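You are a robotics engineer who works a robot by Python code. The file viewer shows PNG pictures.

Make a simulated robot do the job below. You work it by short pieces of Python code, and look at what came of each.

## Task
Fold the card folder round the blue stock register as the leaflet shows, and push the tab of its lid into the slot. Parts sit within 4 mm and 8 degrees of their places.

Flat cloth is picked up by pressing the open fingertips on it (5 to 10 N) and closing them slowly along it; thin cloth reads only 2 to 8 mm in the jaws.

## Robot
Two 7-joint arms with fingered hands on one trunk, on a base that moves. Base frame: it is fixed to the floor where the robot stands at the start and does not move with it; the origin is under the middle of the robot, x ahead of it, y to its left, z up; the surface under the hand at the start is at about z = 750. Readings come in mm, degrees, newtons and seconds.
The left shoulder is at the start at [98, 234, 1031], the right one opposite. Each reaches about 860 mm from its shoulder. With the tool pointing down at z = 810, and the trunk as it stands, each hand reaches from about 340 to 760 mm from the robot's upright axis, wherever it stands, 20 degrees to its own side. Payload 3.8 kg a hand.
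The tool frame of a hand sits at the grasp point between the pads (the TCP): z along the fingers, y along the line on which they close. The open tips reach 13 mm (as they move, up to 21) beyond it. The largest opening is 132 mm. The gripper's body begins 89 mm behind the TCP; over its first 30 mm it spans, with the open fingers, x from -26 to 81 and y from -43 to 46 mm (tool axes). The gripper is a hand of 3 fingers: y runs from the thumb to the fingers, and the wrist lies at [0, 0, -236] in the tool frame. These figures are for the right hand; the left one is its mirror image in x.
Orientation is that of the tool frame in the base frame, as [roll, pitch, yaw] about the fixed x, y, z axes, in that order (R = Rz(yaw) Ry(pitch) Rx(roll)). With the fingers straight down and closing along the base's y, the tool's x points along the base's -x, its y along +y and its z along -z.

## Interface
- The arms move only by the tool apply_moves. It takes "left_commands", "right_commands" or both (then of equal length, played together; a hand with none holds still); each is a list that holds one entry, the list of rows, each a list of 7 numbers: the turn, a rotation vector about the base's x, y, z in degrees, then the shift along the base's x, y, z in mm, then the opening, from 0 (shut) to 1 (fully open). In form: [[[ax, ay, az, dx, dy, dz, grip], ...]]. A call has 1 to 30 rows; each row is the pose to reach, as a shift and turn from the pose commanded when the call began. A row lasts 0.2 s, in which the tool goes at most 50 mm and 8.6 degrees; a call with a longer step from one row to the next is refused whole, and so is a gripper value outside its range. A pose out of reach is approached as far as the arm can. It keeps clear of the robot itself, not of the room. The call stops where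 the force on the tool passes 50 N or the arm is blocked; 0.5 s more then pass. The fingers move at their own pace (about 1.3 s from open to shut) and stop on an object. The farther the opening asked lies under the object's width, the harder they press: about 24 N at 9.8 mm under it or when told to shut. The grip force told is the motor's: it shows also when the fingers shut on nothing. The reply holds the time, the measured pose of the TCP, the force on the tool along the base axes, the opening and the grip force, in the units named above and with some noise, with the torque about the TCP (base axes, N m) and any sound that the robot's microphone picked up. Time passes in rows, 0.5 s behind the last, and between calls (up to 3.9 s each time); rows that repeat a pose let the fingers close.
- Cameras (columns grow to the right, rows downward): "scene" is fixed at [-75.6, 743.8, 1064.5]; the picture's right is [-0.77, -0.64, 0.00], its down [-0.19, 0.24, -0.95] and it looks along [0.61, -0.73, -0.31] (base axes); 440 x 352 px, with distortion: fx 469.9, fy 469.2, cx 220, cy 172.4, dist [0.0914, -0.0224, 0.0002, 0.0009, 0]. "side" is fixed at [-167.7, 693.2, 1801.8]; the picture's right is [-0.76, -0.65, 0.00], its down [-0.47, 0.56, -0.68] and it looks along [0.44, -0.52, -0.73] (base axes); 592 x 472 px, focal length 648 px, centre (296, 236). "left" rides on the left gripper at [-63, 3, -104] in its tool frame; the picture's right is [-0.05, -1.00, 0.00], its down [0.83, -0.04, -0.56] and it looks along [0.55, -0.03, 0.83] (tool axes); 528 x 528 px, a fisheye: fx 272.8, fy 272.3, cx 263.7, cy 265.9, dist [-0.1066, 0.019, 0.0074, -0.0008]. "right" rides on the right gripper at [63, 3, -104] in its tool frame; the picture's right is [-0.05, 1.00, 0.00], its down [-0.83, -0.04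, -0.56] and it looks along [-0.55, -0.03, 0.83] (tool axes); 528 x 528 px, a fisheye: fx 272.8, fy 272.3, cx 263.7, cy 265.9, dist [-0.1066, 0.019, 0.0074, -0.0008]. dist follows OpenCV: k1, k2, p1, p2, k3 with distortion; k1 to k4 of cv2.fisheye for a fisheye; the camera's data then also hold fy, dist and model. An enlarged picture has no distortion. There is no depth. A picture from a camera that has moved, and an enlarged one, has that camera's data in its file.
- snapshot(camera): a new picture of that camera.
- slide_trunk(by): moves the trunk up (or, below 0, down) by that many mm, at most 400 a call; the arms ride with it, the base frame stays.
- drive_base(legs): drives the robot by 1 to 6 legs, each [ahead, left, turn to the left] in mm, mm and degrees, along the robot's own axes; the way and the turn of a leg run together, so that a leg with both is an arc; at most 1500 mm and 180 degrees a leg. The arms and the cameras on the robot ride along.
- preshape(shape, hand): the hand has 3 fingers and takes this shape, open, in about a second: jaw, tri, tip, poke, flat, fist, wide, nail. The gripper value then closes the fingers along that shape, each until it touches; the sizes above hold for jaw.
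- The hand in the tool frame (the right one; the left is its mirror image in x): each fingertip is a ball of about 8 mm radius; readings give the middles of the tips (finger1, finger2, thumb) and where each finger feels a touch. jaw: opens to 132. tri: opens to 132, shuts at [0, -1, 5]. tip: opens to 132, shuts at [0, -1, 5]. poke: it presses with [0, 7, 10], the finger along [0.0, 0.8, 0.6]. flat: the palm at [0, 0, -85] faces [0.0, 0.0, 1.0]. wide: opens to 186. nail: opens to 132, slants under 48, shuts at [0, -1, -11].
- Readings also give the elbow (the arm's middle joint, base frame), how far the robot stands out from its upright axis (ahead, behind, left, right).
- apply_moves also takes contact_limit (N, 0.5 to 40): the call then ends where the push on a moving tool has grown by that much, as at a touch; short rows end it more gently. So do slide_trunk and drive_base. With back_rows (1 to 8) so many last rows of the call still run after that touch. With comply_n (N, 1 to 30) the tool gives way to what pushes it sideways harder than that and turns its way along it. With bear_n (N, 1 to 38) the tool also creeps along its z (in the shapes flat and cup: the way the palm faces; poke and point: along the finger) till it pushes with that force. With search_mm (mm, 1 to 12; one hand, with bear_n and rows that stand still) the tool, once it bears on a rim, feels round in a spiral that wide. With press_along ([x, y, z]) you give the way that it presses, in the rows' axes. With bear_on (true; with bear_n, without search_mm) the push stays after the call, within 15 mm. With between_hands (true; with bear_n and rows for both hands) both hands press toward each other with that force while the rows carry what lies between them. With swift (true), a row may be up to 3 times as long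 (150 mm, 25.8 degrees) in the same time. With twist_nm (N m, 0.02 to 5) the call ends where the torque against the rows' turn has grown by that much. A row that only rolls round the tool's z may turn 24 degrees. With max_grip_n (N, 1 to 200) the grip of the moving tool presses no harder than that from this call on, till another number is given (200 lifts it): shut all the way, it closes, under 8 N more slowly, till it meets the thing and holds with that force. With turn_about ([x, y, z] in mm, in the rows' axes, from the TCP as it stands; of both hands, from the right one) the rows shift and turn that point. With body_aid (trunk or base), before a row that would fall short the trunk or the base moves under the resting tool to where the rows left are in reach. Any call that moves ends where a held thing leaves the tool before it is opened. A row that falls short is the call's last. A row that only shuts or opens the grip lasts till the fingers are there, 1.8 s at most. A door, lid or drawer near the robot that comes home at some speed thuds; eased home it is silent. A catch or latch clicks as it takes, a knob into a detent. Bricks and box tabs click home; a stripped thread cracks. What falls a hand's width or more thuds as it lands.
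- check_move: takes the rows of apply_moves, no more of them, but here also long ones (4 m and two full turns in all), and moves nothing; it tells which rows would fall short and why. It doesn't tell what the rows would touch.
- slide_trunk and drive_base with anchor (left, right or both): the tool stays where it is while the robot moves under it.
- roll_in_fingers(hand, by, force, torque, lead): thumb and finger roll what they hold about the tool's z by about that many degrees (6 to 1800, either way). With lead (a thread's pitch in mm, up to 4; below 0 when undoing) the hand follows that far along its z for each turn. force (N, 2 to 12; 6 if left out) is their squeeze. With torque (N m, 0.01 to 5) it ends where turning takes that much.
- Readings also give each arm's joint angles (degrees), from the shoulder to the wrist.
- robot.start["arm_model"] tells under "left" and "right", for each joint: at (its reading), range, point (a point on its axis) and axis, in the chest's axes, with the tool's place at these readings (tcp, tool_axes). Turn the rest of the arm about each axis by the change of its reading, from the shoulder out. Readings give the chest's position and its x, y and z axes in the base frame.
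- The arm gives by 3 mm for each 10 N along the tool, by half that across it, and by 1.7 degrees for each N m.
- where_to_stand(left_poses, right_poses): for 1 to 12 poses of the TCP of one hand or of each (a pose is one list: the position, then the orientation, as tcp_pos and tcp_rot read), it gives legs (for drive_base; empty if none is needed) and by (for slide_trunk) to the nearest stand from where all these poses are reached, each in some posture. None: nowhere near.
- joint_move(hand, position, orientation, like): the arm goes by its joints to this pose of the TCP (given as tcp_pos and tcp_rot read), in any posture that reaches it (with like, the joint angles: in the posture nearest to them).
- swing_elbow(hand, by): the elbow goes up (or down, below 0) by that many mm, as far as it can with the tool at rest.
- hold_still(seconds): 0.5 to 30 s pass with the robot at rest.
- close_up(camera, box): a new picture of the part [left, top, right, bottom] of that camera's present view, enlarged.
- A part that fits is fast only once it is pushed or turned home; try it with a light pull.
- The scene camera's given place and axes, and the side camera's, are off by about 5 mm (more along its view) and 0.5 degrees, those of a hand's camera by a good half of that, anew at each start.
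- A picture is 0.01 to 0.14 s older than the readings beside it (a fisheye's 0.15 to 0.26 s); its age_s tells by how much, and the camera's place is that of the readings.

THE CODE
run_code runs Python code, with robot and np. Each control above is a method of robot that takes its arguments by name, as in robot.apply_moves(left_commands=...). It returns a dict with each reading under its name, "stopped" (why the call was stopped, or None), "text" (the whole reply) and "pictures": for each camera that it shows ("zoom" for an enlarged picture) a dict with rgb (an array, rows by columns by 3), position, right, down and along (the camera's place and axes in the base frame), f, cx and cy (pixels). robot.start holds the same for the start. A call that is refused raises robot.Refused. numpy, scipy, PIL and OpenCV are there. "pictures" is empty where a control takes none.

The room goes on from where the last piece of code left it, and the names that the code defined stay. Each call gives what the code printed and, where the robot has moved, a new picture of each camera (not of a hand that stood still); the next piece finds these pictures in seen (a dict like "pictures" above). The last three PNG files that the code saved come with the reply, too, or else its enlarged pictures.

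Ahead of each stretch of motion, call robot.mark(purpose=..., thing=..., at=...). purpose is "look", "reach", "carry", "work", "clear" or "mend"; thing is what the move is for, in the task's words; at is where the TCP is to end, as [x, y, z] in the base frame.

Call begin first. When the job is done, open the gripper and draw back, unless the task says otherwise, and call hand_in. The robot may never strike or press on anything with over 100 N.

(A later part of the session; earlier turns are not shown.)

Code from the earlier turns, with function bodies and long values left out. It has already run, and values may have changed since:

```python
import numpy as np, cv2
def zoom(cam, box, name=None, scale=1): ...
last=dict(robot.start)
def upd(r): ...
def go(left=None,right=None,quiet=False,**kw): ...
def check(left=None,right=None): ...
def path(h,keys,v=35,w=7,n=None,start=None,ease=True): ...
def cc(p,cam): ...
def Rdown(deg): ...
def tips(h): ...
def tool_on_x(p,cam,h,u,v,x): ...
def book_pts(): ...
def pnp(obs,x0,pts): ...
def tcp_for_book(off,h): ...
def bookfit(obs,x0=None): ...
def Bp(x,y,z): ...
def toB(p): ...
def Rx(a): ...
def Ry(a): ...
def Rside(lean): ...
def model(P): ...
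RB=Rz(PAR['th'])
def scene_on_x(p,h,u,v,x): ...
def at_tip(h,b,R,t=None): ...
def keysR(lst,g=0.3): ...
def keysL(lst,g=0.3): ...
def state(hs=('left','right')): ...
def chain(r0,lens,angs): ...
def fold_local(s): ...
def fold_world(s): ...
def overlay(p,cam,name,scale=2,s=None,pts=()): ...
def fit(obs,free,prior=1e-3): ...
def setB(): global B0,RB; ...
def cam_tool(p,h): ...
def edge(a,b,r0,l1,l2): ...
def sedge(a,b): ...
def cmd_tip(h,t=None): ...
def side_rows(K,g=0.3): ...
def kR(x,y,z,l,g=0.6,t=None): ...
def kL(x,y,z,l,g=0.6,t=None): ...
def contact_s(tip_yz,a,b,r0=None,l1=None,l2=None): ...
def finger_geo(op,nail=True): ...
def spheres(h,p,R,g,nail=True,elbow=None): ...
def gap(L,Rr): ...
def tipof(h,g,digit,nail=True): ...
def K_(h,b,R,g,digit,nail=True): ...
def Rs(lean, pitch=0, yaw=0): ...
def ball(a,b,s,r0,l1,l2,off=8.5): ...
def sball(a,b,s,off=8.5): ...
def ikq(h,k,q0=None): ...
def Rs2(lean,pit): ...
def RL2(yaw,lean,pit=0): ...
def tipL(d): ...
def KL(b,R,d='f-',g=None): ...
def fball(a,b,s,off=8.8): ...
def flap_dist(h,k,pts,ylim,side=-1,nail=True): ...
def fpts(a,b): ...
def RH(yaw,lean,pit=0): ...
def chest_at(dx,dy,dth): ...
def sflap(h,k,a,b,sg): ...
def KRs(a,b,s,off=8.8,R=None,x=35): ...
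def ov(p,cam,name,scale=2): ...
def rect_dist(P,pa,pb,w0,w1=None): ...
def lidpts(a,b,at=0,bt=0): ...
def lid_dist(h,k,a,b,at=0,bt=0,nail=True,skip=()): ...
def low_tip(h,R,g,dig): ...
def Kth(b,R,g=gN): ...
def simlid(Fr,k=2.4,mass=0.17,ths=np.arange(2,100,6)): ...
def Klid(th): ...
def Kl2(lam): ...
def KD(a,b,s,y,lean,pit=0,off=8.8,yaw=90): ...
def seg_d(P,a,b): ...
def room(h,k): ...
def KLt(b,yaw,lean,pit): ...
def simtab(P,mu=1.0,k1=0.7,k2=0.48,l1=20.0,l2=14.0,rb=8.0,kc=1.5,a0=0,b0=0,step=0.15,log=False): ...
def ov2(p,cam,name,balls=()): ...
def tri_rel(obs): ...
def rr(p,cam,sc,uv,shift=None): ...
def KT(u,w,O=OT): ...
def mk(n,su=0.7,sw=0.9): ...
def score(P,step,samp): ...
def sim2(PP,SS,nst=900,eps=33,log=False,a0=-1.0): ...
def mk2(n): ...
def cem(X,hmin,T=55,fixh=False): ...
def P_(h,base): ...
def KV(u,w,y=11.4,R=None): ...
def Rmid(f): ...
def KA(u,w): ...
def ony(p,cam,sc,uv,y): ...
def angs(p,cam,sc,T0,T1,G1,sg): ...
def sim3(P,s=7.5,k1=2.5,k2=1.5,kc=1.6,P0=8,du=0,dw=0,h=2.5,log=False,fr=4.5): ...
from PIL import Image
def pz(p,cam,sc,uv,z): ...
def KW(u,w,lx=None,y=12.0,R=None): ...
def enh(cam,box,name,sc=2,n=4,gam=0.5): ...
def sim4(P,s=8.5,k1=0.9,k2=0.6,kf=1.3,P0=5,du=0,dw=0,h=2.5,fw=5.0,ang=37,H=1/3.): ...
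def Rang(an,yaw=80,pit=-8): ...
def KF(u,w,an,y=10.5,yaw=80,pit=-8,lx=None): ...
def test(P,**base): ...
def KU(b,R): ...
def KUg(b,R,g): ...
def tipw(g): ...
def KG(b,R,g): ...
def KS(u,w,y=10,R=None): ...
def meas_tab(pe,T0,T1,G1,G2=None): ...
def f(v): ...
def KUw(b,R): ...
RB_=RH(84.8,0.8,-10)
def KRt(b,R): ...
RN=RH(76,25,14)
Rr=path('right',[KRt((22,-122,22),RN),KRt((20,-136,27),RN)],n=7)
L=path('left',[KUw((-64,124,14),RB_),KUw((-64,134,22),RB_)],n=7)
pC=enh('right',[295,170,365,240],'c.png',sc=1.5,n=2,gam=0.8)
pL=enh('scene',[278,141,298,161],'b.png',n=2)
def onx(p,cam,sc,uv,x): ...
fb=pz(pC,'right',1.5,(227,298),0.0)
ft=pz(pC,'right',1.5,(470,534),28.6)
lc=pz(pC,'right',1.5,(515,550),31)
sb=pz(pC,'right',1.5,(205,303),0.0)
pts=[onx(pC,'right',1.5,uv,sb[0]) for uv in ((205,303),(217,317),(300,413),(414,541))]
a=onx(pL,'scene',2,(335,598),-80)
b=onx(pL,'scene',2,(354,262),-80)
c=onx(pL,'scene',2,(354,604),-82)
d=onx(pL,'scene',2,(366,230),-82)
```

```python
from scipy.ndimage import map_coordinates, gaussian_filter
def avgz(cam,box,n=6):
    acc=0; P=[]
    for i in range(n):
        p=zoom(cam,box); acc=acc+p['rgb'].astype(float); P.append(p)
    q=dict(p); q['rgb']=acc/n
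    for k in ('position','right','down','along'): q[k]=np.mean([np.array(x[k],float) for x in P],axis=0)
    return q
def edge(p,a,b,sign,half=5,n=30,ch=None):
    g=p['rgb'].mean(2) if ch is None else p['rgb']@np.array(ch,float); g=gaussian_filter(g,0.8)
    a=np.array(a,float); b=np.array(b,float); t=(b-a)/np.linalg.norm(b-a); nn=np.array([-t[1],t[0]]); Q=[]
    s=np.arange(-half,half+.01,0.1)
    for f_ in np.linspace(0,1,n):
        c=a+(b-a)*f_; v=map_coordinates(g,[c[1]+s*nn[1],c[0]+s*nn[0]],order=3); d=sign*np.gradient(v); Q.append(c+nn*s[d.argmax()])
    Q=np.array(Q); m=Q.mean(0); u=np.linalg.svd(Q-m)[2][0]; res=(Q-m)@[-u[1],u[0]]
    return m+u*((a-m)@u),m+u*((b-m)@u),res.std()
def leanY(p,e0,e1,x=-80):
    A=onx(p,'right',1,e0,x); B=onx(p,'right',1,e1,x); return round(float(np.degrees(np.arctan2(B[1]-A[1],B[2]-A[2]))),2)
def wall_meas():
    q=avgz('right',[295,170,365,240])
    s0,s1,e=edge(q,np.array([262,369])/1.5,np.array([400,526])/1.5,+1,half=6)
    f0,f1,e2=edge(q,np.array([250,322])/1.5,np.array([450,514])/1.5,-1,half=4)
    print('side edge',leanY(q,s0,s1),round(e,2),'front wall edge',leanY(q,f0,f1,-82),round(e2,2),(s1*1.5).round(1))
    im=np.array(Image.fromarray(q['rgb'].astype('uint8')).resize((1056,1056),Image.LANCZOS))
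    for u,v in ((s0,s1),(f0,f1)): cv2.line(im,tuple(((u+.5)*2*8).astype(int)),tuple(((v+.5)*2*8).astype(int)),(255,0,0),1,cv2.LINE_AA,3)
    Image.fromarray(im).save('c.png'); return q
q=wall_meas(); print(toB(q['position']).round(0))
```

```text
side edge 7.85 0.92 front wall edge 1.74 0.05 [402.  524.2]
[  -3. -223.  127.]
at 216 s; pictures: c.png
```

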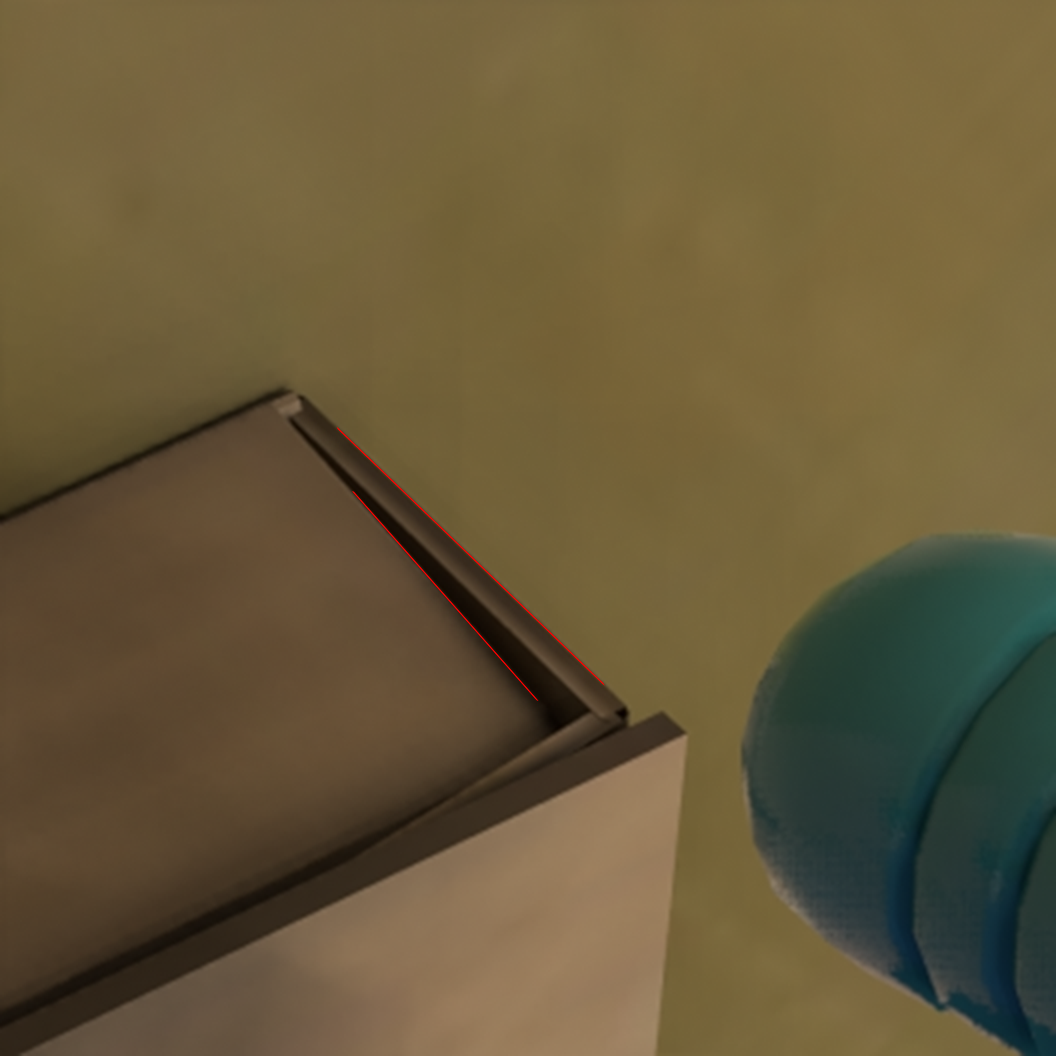

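```python
def wall_meas(box=[295,170,365,240],S=((262,369),(400,526)),F=((250,322),(450,514)),name='c.png'):
    q=avgz('right',box)
    s0,s1,e=edge(q,np.array(S[0])/1.5,np.array(S[1])/1.5,+1,half=7)
    f0,f1,e2=edge(q,np.array(F[0])/1.5,np.array(F[1])/1.5,-1,half=4)
    print('side edge',leanY(q,s0,s1),round(e,2),'front wall edge',leanY(q,f0,f1,-82),round(e2,2),(s1*1.5).round(1))
    a=(np.clip(q['rgb']/np.percentile(q['rgb'],99),0,1)**0.6*255).astype('uint8')
    Image.fromarray(a[150:420,100:370]).resize((1080,1080),Image.LANCZOS).save(name); return q
q0=wall_meas(name='a.png')
r=upd(robot.hold_still(seconds=12)); print(r['clock'])
q1=wall_meas(name='b.png')
```

```text
side edge 7.87 0.95 front wall edge 1.74 0.05 [402.  524.3]
228.0
side edge 7.8 0.0 front wall edge 2.81 1.2 [392.1 532.9]
at 228 s; pictures: scene, side, a.png, b.png
```

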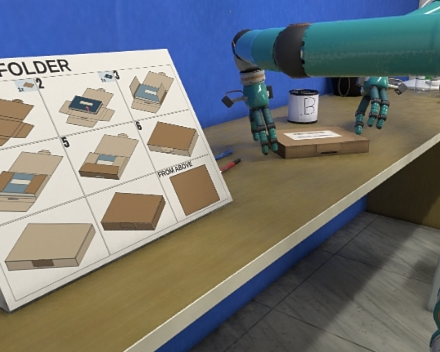

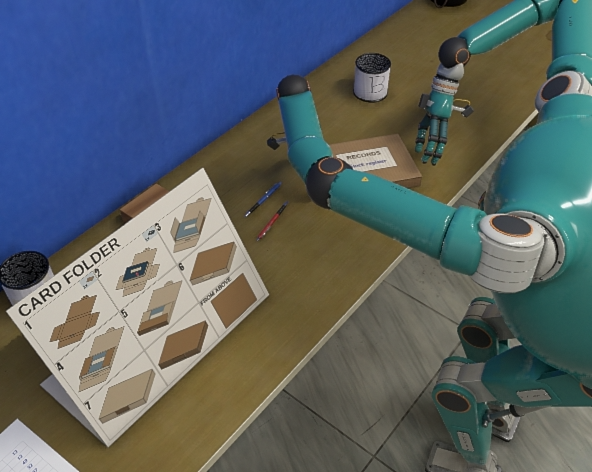

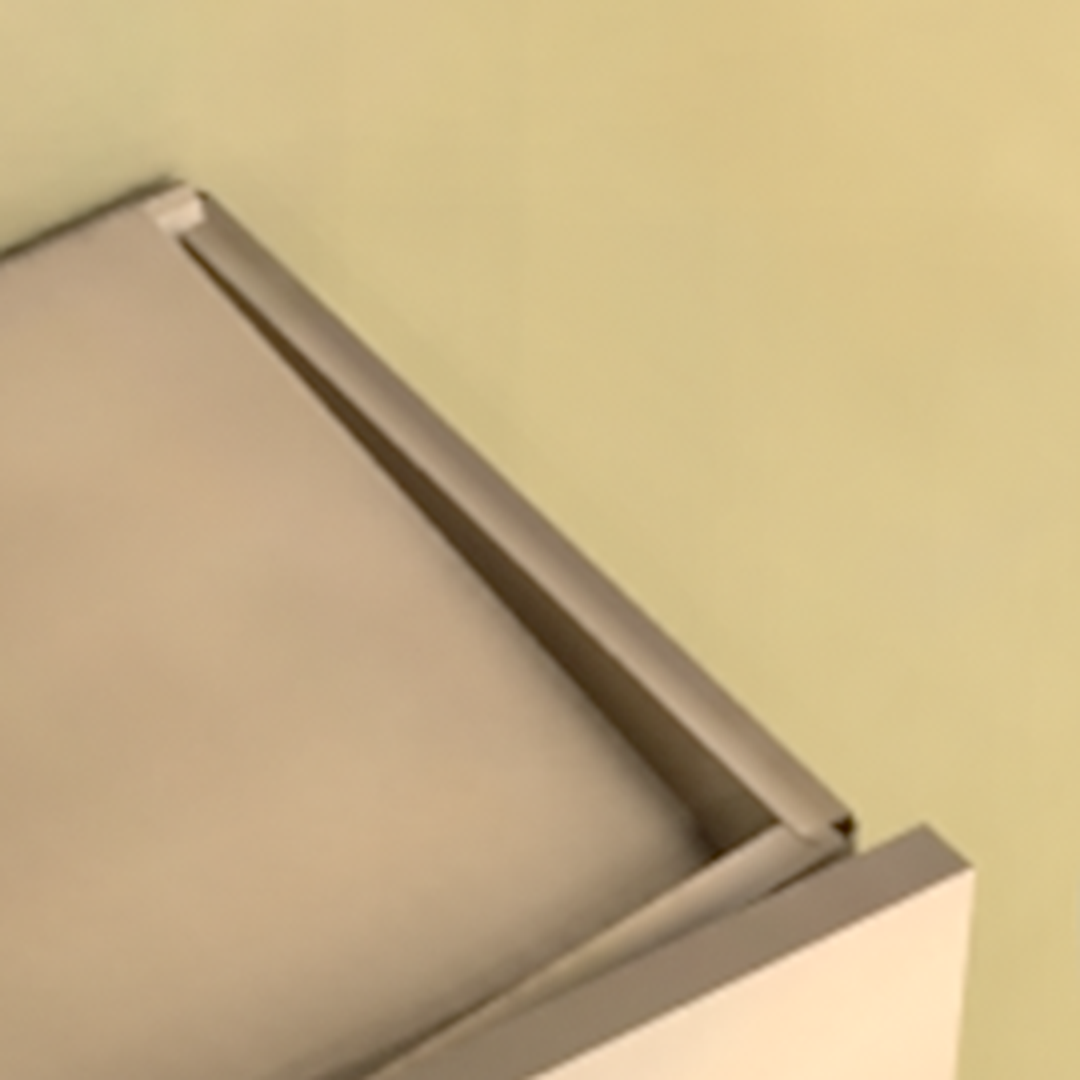

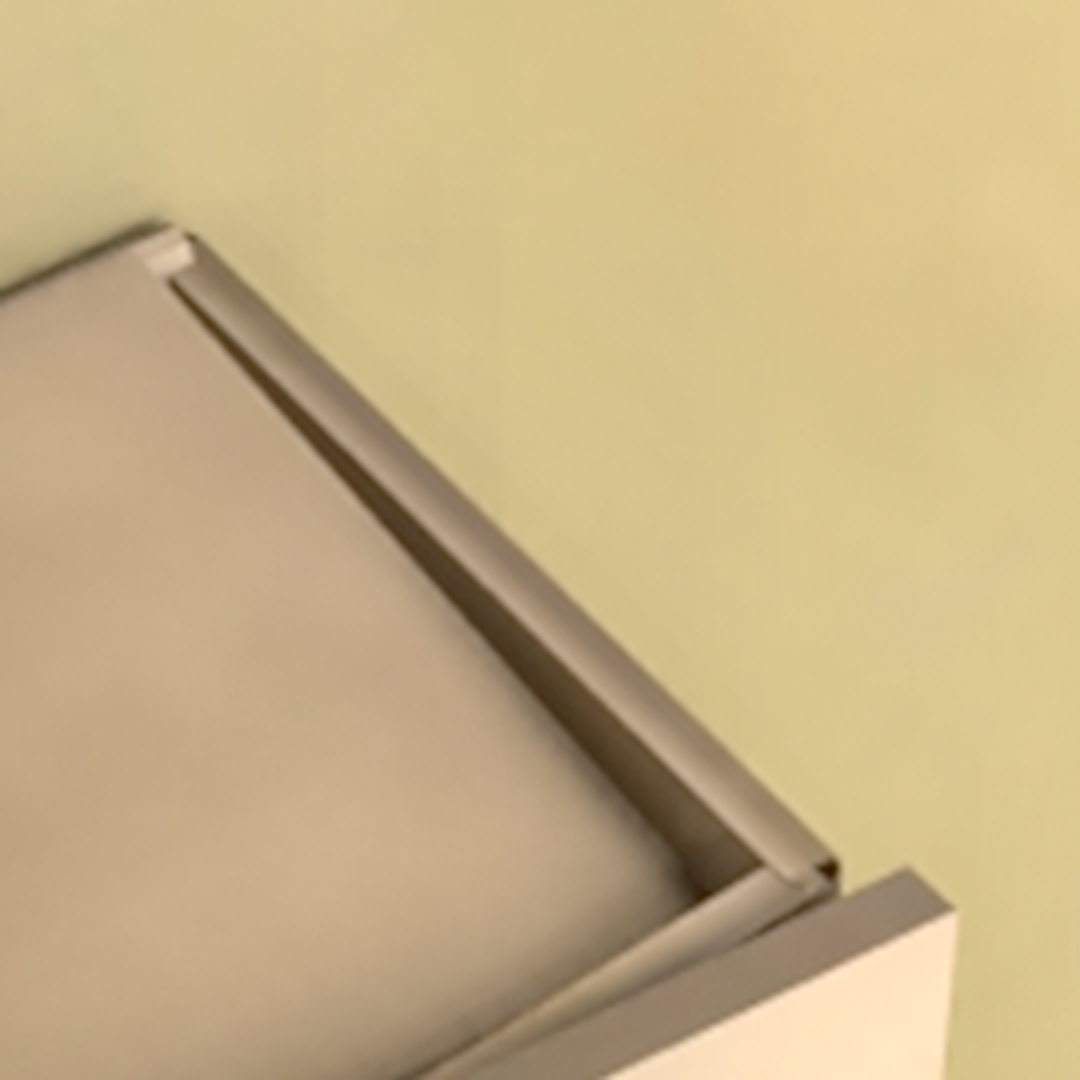

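```python
TH7=np.array([0,-73.5,3.5])
def KLT(b,R,g=0.7): return (Bp(*b)-R@TH7,R,g)
RD=RH(88,6,-3)
Lk=[KLT((70,132,44),RH(86,3,-8)),KLT((73,100,50),RH(87,5,-5)),KLT((74,88,43),RD)]
L=path('left',Lk,v=12,w=4,n=8); L+=path('left',[KLT((74,87,33),RD)],n=5,start=L[-1],ease=False)
for k in L: 
    t=tipw(k[2]); print(toB(k[0]+k[1]@(t*[0,-1,1])).round(0),toB(k[0]+k[1]@(t*[-1,1,1])).round(0),toB(k[0]+k[1]@t).round(0))
check(left=L)
```

```text
[ 65. 134.  24.] [-65. 134.  28.] [-63. 157.  24.]
[ 67. 133.  36.] [-70. 133.  42.] [-68. 157.  39.]
[ 69. 132.  43.] [-76. 131.  52.] [-74. 155.  49.]
[ 68. 126.  47.] [-77. 124.  57.] [-75. 148.  54.]
[ 70. 113.  49.] [-75. 111.  61.] [-73. 135.  59.]
[ 72. 100.  49.] [-73.  97.  63.] [-72. 121.  61.]
[73. 91. 45.] [-72.  86.  60.] [-71. 110.  59.]
[73. 88. 42.] [-72.  82.  58.] [-71. 106.  57.]
[73. 88. 40.] [-72.  82.  56.] [-71. 106.  55.]
[73. 88. 38.] [-72.  81.  54.] [-71. 105.  53.]
[73. 87. 36.] [-72.  81.  52.] [-71. 105.  51.]
[73. 87. 34.] [-72.  81.  50.] [-71. 105.  49.]
[73. 87. 32.] [-72.  81.  48.] [-71. 105.  47.]
every row is in reach
left fingertips at the last pose, as now bent (base frame): [[484.0, -198.0, 796.0], [469.0, -217.0, 798.0], [578.0, -286.0, 785.0]]
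at 228 s; pictures: scene, side
```

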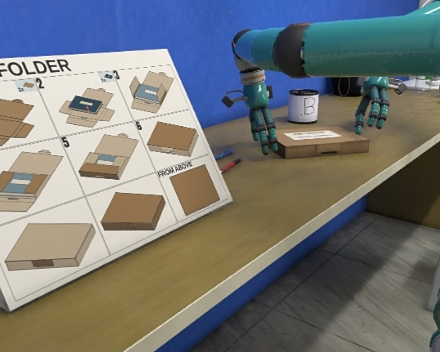

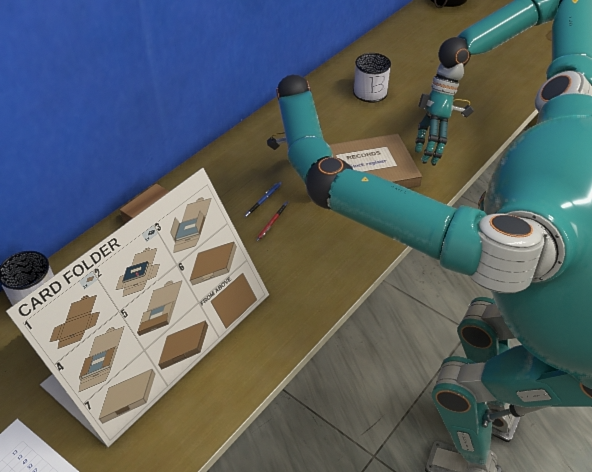

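```python
robot.mark(purpose='mend',thing="card folder's right side wall, pressed in too far: thumb on the lid's back edge to ease the front wall off it",at=L[-1][0].round(0).tolist())
r=go(left=L); state(); print(np.array(last['left_contact_force'])@RB)
q1=wall_meas(S=((256,377),(394,534)),F=((244,330),(444,522)),name='b.png')
```

```text
t 231.1 stopped: None
  left [530.0, -246.0, 801.3] [175.2, -2.9, -127.1] F [-2.9, 3.5, 9.8] open 128.7 gf 0.0 tips [[-11.6, 72.6, 5.1], [12.4, 72.3, 5.2], [-0.4, -72.8, 3.5]] q [121.6, 19.0, -75.2, 57.9, -85.7, 94.0, 15.3]
  | left_touch: [-, -, [-5.0, -79.6, 10.1]]
  | left joints allow a turn about the tool's z of: [180.0, -160.0]
left tips(B) [array([-71.1, 106.9,  50.7]), array([-71.5,  83. ,  51.8]), array([73.6, 90.9, 40.7])] F [-2.9, 3.5, 9.8] T [-0.41, -0.62, 0.09]
right tips(B) [array([ -67.9, -136.5,   62.4]), array([ -63.4, -113.5,   68.1]), array([  21.4, -136.2,   26.2])] F [-0.5, -0.4, 0.1] T [0.03, 0.0, 0.02]
[-4.4  1.2  9.8]
side edge 7.19 0.07 front wall edge 1.19 0.0 [389.8 537.8]
at 231 s; pictures: scene, left, side, b.png
```

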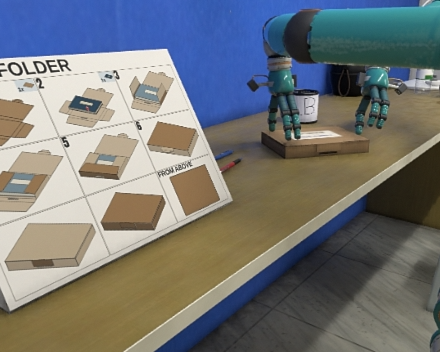

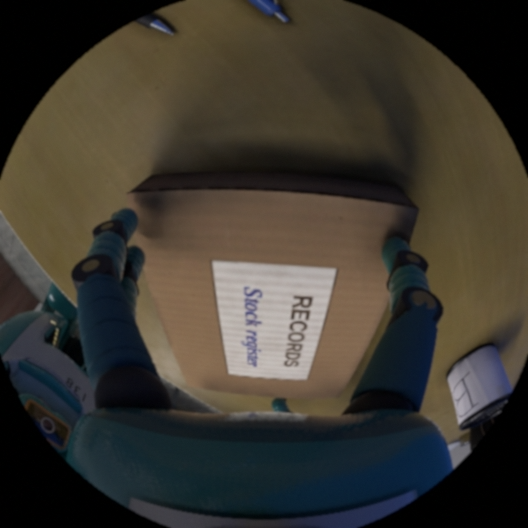

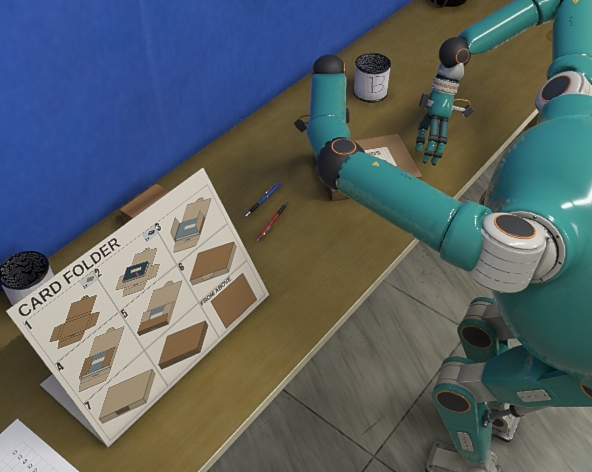

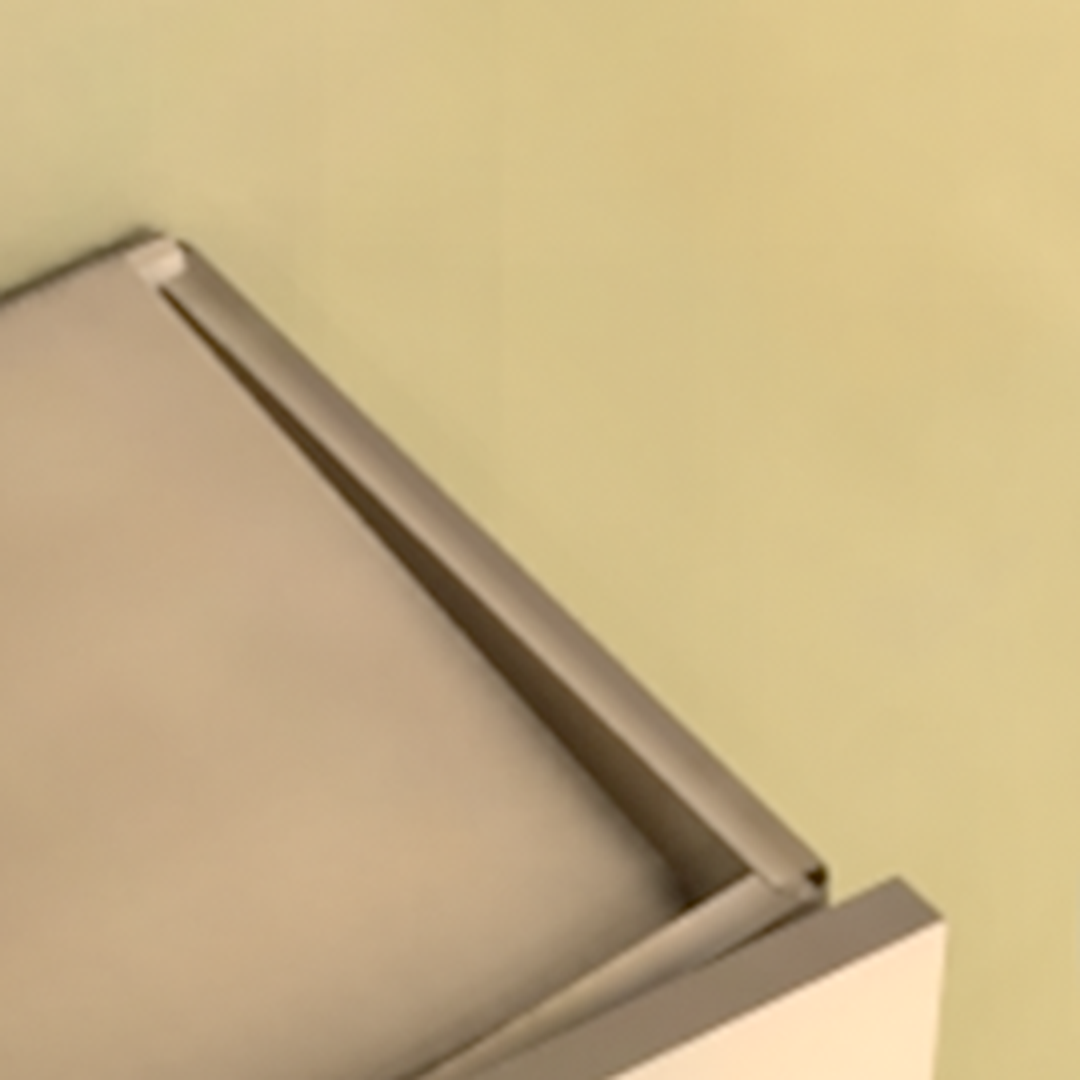

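```python
k1=KLT((68,88.5,31),RD); k2=KLT((62,88.5,30.3),RD)
L=path('left',[k1],n=5,ease=False)+path('left',[k2],n=14,start=k1,ease=False)
r=go(left=L); state(); print(np.array(last['left_contact_force'])@RB)
q1=wall_meas(S=((255,379),(393,536)),F=((243,332),(443,524)),name='b.png')
```

```text
t 235.4 stopped: None
  left [523.0, -241.7, 800.0] [176.3, -3.1, -127.6] F [3.7, -3.9, 12.2] open 129.5 gf 0.1 tips [[-11.6, 72.6, 5.1], [12.4, 72.3, 5.2], [-0.2, -73.8, 4.3]] q [120.6, 21.9, -75.0, 63.3, -86.1, 92.9, 17.1]
  | left_touch: [-, -, [-4.6, -80.4, 10.8]]
  | left joints allow a turn about the tool's z of: [180.0, -150.0]
left tips(B) [array([-79.1, 106.9,  48. ]), array([-79.8,  83. ,  49.1]), array([66.4, 89.5, 39.9])] F [3.7, -3.9, 12.2] T [-0.56, -0.83, -0.05]
right tips(B) [array([ -69.1, -136.6,   62.1]), array([ -64.6, -113.6,   67.9]), array([  20.1, -136.1,   25.7])] F [0.1, 0.4, -0.4] T [-0.02, 0.01, 0.01]
[ 5.3 -1.  12.2]
side edge 6.87 0.07 front wall edge 1.68 0.04 [395.9 533.4]
at 235 s; pictures: scene, left, side, b.png
```

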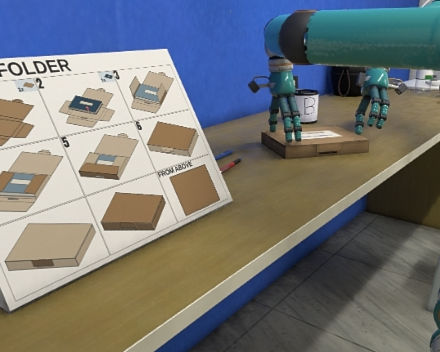

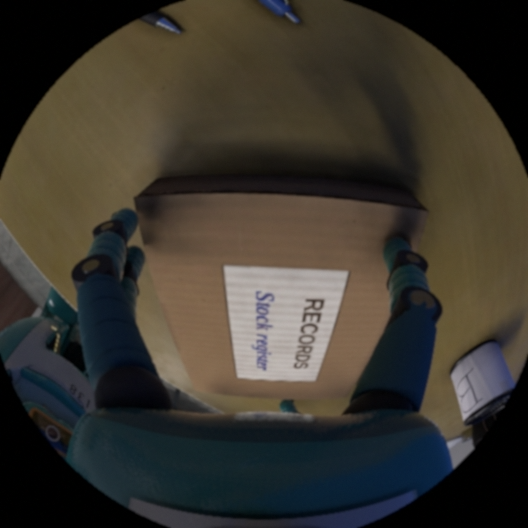

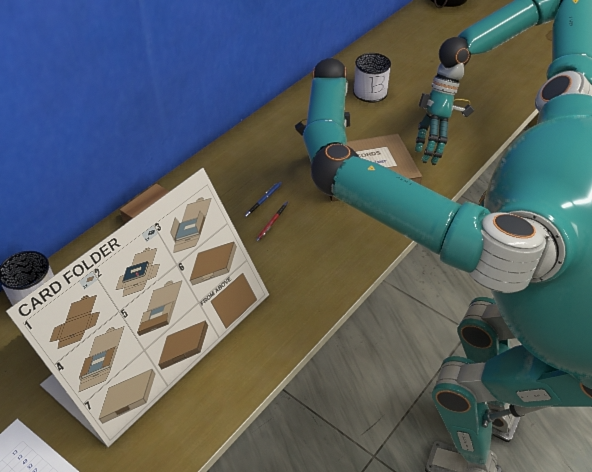

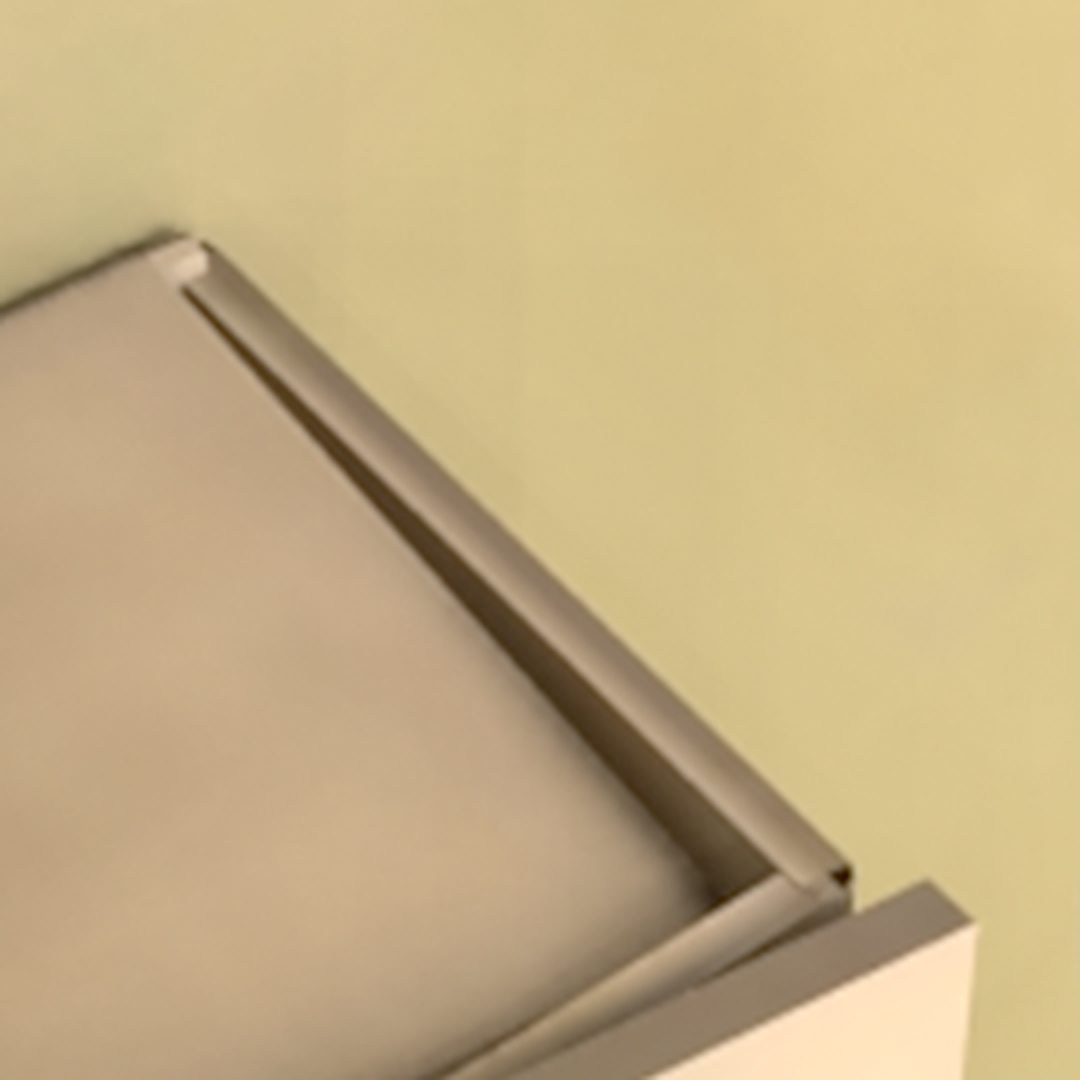

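```python
def fit2(q,S,F):
    S=np.array(S,float)/1.5; F=np.array(F,float)/1.5
    for it in range(3):
        s0,s1,e=edge(q,S[0],S[1],+1,half=7 if it==0 else 3); S=np.array([s0,s1])
        f0,f1,e2=edge(q,F[0],F[1],-1,half=7 if it==0 else 3); F=np.array([f0,f1])
    return leanY(q,s0,s1),round(e,2),leanY(q,f0,f1,-82),round(e2,2)
print('before',fit2(q0,((264,367),(404,521)),((250,322),(450,514))))
print('now',fit2(q1,((258,376),(396,533)),((245,329),(445,521))))
print('now lower half',fit2(q1,((258,376),(330,457)),((245,329),(445,521))))
# front wall's own lean from the scene camera, both ends
qs=avgz('scene',[362,138,378,154]); e0,e1,e=edge(qs,(197.5,255),(210,100),-1,half=5,ch=(1,-1,0)); 
A=onx(qs,'scene',1,e0,-82); B=onx(qs,'scene',1,e1,-82); d=toB(qs['position'])-A
print('scene right end',np.degrees(np.arctan2(B[1]-A[1],B[2]-A[2])).round(2),e,'dy/dx',(d[1]/d[0]).round(2))
Image.fromarray(qs['rgb'].astype('uint8')).resize((880,702)).save('a.png')
p1l=enh('left',[110,160,200,250],'b.png',sc=1.5,n=3,gam=0.6); p2l=enh('left',[370,165,460,255],'c.png',sc=1.5,n=3,gam=0.6)
```

```text
before (7.61, np.float64(0.6), 1.74, np.float64(0.05))
now (6.85, np.float64(0.07), 1.68, np.float64(0.04))
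now lower half (6.71, np.float64(0.05), 1.68, np.float64(0.04))
scene right end 0.09 1.575017826110031 dy/dx -0.66
at 235 s; pictures: a.png, b.png, c.png
```

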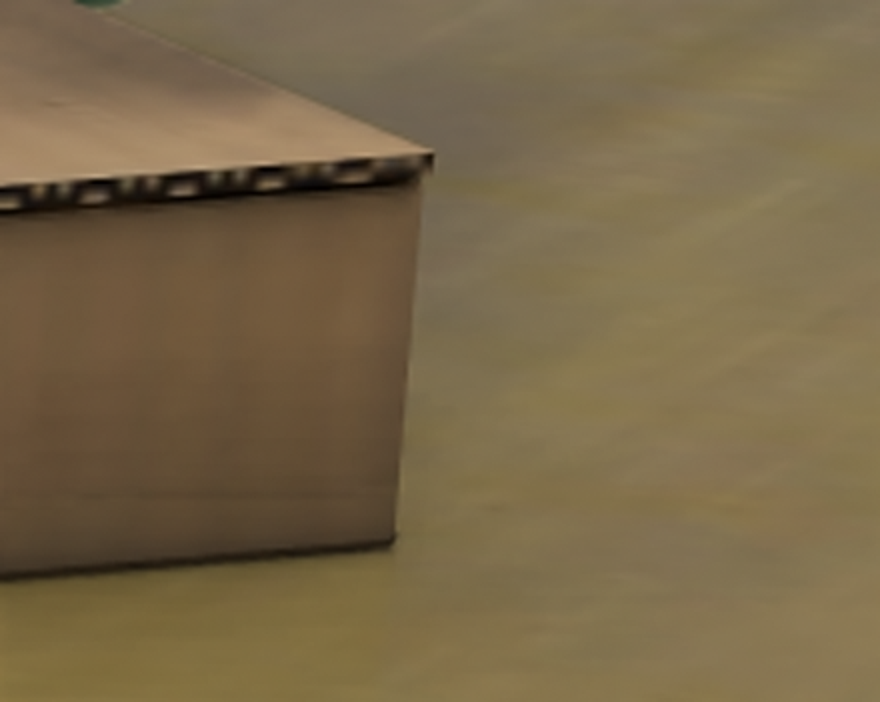

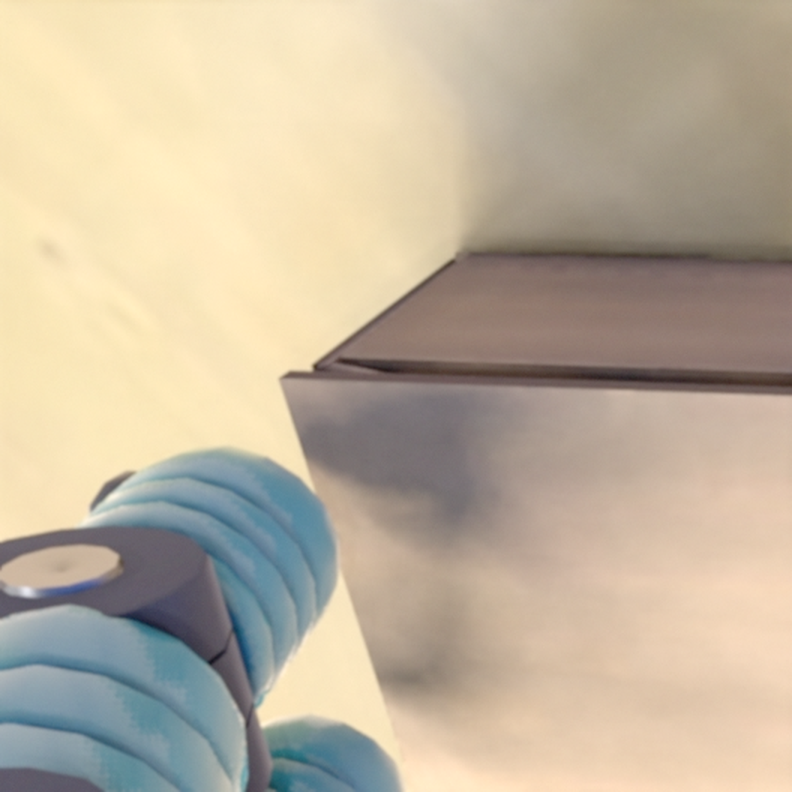

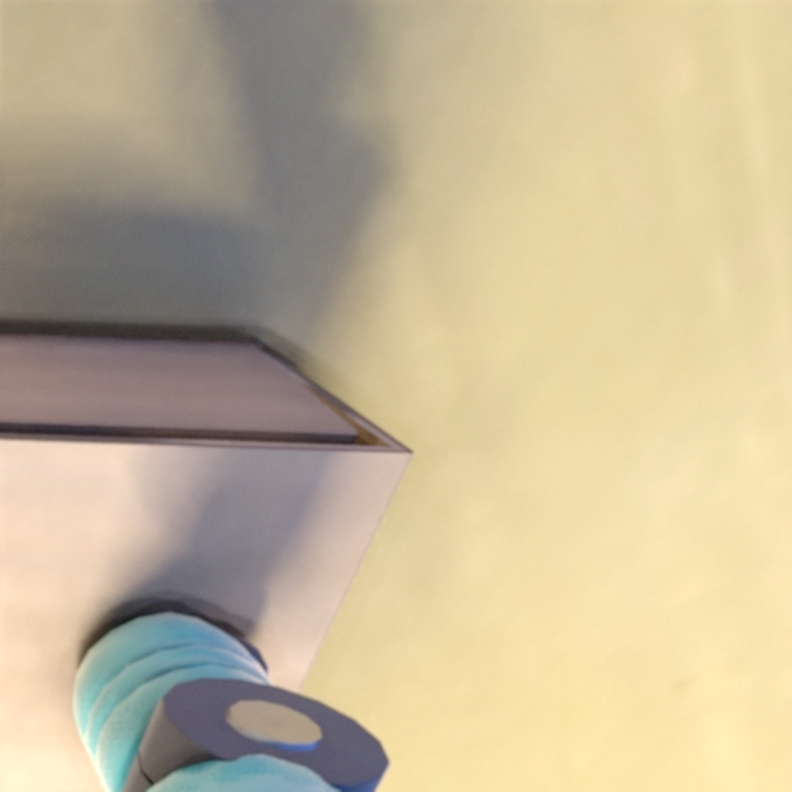

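```python
def edge_it(q,a,b,sign,ch=None,h0=5):
    for it in range(3):
        a,b,e=edge(q,a,b,sign,half=h0 if it==0 else 2.5,ch=ch)
    return a,b,e
def lean_any(q,cam,a,b,x=-82):
    A=onx(q,cam,1,a,x); B=onx(q,cam,1,b,x); d=toB(q['position'])-A
    return round(float(np.degrees(np.arctan2(B[1]-A[1],B[2]-A[2]))),2),'dy/dx',round(float(d[1]/d[0]),2)
for sg in (1,-1):
    a,b,e=edge_it(qs,(198,262),(209,125),sg,ch=(0,1,-1)); print('scene R',sg,lean_any(qs,'scene',a,b),round(e,2))
ql=avgz('scene',[278,141,298,161])
for sg in (1,-1):
    a,b,e=edge_it(ql,(177.5,292),(183,125),sg,h0=3); print('scene L',sg,lean_any(ql,'scene',a,b),round(e,2),a.round(1),b.round(1))
qL=avgz('left',[110,160,200,250])
for sg in (1,-1):
    a,b,e=edge_it(qL,np.array([448,264])/1.5,np.array([322,360])/1.5,sg,h0=4); print('left cam',sg,lean_any(qL,'left',a,b),round(e,2))
Image.fromarray(ql['rgb'].astype('uint8')).resize((880,702)).save('a.png')
```

```text
scene R 1 (0.44, 'dy/dx', -0.66) 1.02
scene R -1 (-3.59, 'dy/dx', -0.66) 1.67
scene L 1 (0.47, 'dy/dx', -0.44) 0.39 [176.9 292. ] [182.4 125. ]
scene L -1 (0.47, 'dy/dx', -0.44) 0.72 [180.3 292. ] [185.8 125.1]
left cam 1 (-0.71, 'dy/dx', 0.57) 0.0
left cam -1 (-0.63, 'dy/dx', 0.58) 0.18
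at 235 s; pictures: a.png
```

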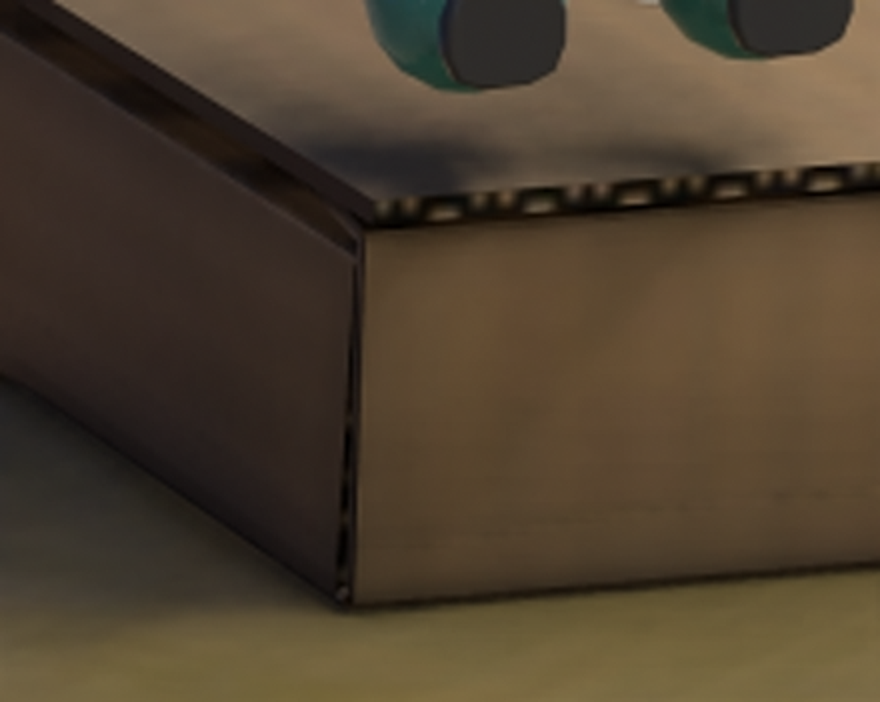

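```python
k1=KLT((60,88.5,27),RD); k2=KLT((55,88.5,26.6),RD)
L=path('left',[k1],n=4,ease=False)+path('left',[k2],n=12,start=k1,ease=False)
r=go(left=L); state(); print(np.array(last['left_contact_force'])@RB)
q1=wall_meas(S=((258,376),(396,533)),F=((245,329),(445,521)),name='b.png'); print(fit2(q1,((258,376),(396,533)),((245,329),(445,521))))
```

```text
t 238.9 stopped: None
  left [517.7, -238.5, 799.0] [176.9, -3.1, -127.5] F [4.6, -4.0, 13.9] open 130.3 gf 0.0 tips [[-11.6, 72.6, 5.1], [12.4, 72.3, 5.2], [0.4, -75.2, 4.4]] q [120.0, 23.6, -74.8, 66.7, -86.4, 92.2, 18.8]
  | left_touch: [-, -, [-4.4, -81.2, 10.9]]
  | left joints allow a turn about the tool's z of: [190.0, -150.0]
left tips(B) [array([-85.3, 106.3,  46.2]), array([-85.9,  82.3,  47.4]), array([61.7, 88.5, 39.6])] F [4.6, -4.0, 13.9] T [-0.69, -0.97, -0.04]
right tips(B) [array([ -69.1, -136.6,   62.1]), array([ -64.6, -113.6,   67.9]), array([  20.1, -136.1,   25.7])] F [0.0, -0.1, 0.6] T [-0.01, -0.02, -0.01]
[ 6.1 -0.6 13.9]
side edge 6.8 0.07 front wall edge 1.64 0.05 [397.4 531.8]
(6.8, np.float64(0.06), 1.64, np.float64(0.04))
at 239 s; pictures: scene, left, side, b.png
```

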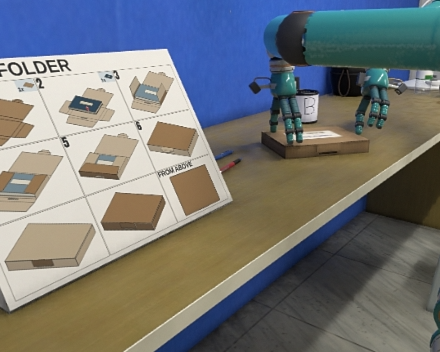

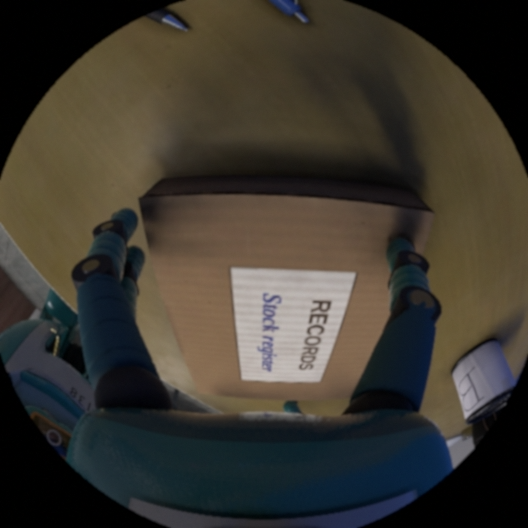

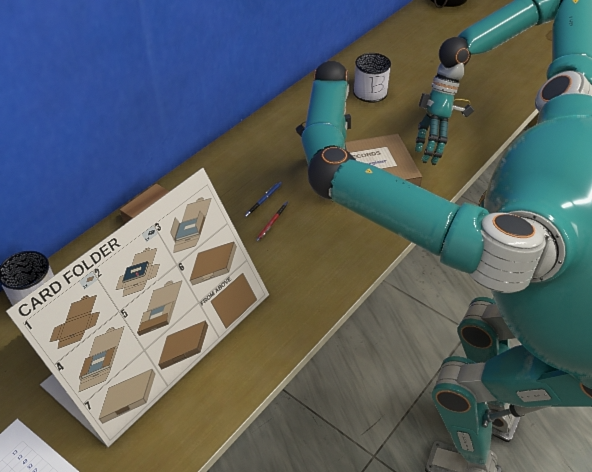

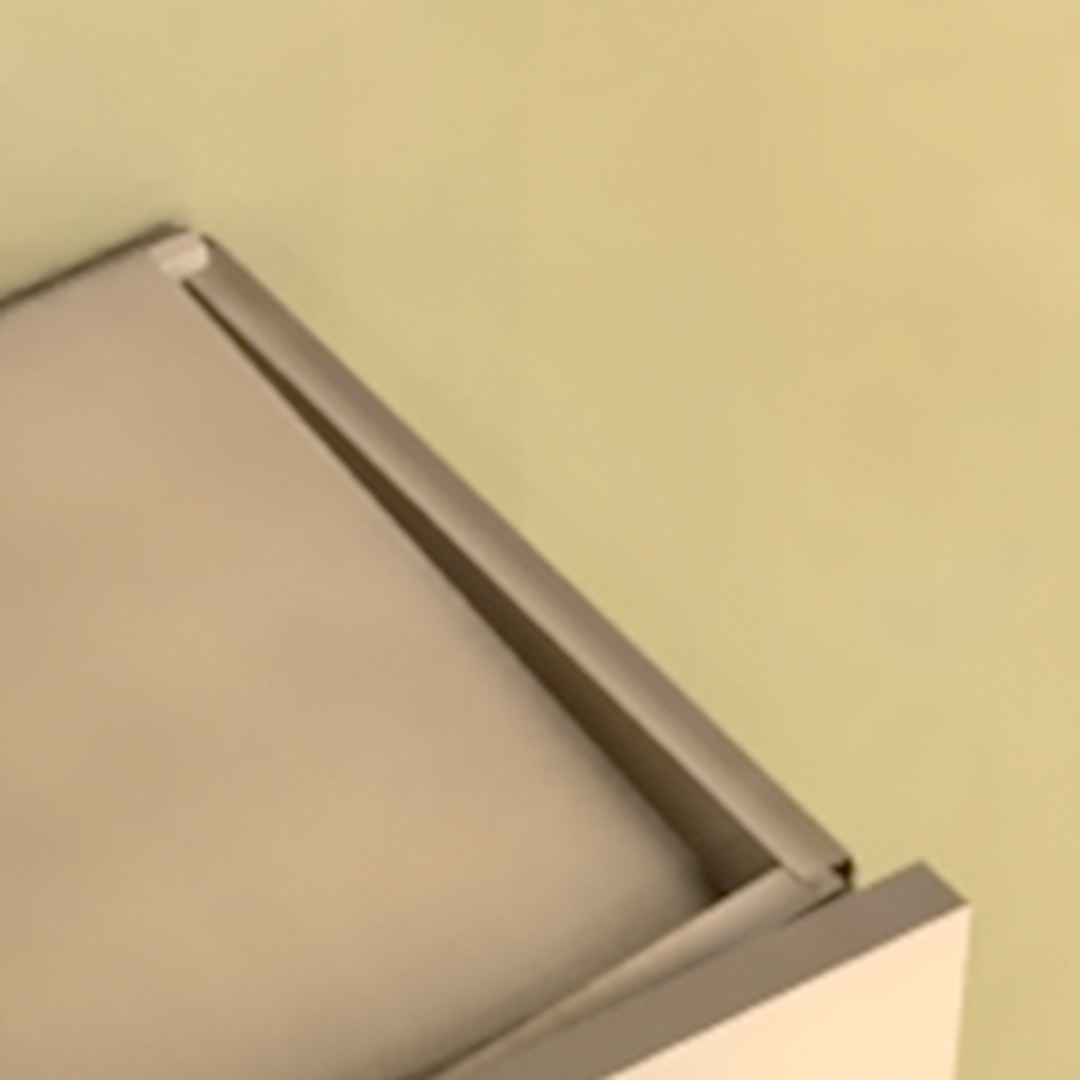

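```python
Lk=[KLT((62,89,46),RD),(KLT((45,125,110),RH(88,0,-6))[0],RH(88,0,-6),0.85),(KLT((5,170,165),RH(88,-6,-10))[0],RH(88,-6,-10),1.0)]
L=path('left',Lk,v=22,w=5,n=12)
Rk=[KRt((22,-142,65),RN),(KRt((45,-165,160),RH(80,22,10))[0],RH(80,22,10),1.0)]
Rr=path('right',Rk,v=22,w=5,n=12)
c=check(left=L,right=Rr)
if c['text'].startswith('every row is in reach'):
    robot.mark(purpose='clear',thing="card folder",at=L[-1][0].round(0).tolist())
    r=go(left=L,right=Rr); state()
    r=upd(robot.hold_still(seconds=3))
    p1s=zoom('scene',[245,108,380,178],'b.png',2); pe=enh('scene',[314,140,344,164],'c.png',n=2); ps=zoom('side',[300,110,440,220],'a.png',1.5)
```

```text
every row is in reach
left fingertips at the last pose, as now bent (base frame): [[467.0, -88.0, 898.0], [452.0, -107.0, 902.0], [578.0, -185.0, 916.0]]
right fingertips at the last pose, as now bent (base frame): [[341.0, -431.0, 944.0], [357.0, -414.0, 948.0], [416.0, -482.0, 911.0]]
t 241.7 stopped: None
  left [520.5, -139.0, 912.9] [-173.7, -10.3, -127.4] F [-0.3, -0.1, -0.5] open 185.9 gf 0.1 tips [[-12.2, 103.7, -12.5], [11.7, 101.7, -13.6], [-0.3, -101.4, -15.8]] q [120.7, 45.3, -63.8, 79.3, -77.7, 95.1, 13.5]
  right [384.3, -454.4, 932.1] [158.0, 10.1, -135.6] F [-0.2, -0.3, 0.0] open 131.9 gf 0.1 tips [[11.7, 75.5, 5.5], [-12.1, 73.9, 3.8], [0.3, -74.7, 4.2]] q [90.0, 114.3, -43.7, 128.8, 134.2, -76.5, -81.9]
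  | left joints allow a turn about the tool's z of: [180.0, -160.0]
  | right joints allow a turn about the tool's z of: [250.0, -90.0]
left tips(B) [array([-172.3,  190.7,  160.7]), array([-171.3,  167.4,  166.3]), array([ 30.8, 176.5, 188.2])] F [-0.3, -0.1, -0.5] T [-0.02, 0.02, 0.02]
right tips(B) [array([ -70.4, -163.7,  201.9]), array([ -64.2, -141.2,  207. ]), array([  70.9, -167.9,  149.7])] F [-0.2, -0.3, 0.0] T [-0.04, -0.04, -0.02]
at 245 s; pictures: scene, right, left, side, b.png, c.png, a.png
```

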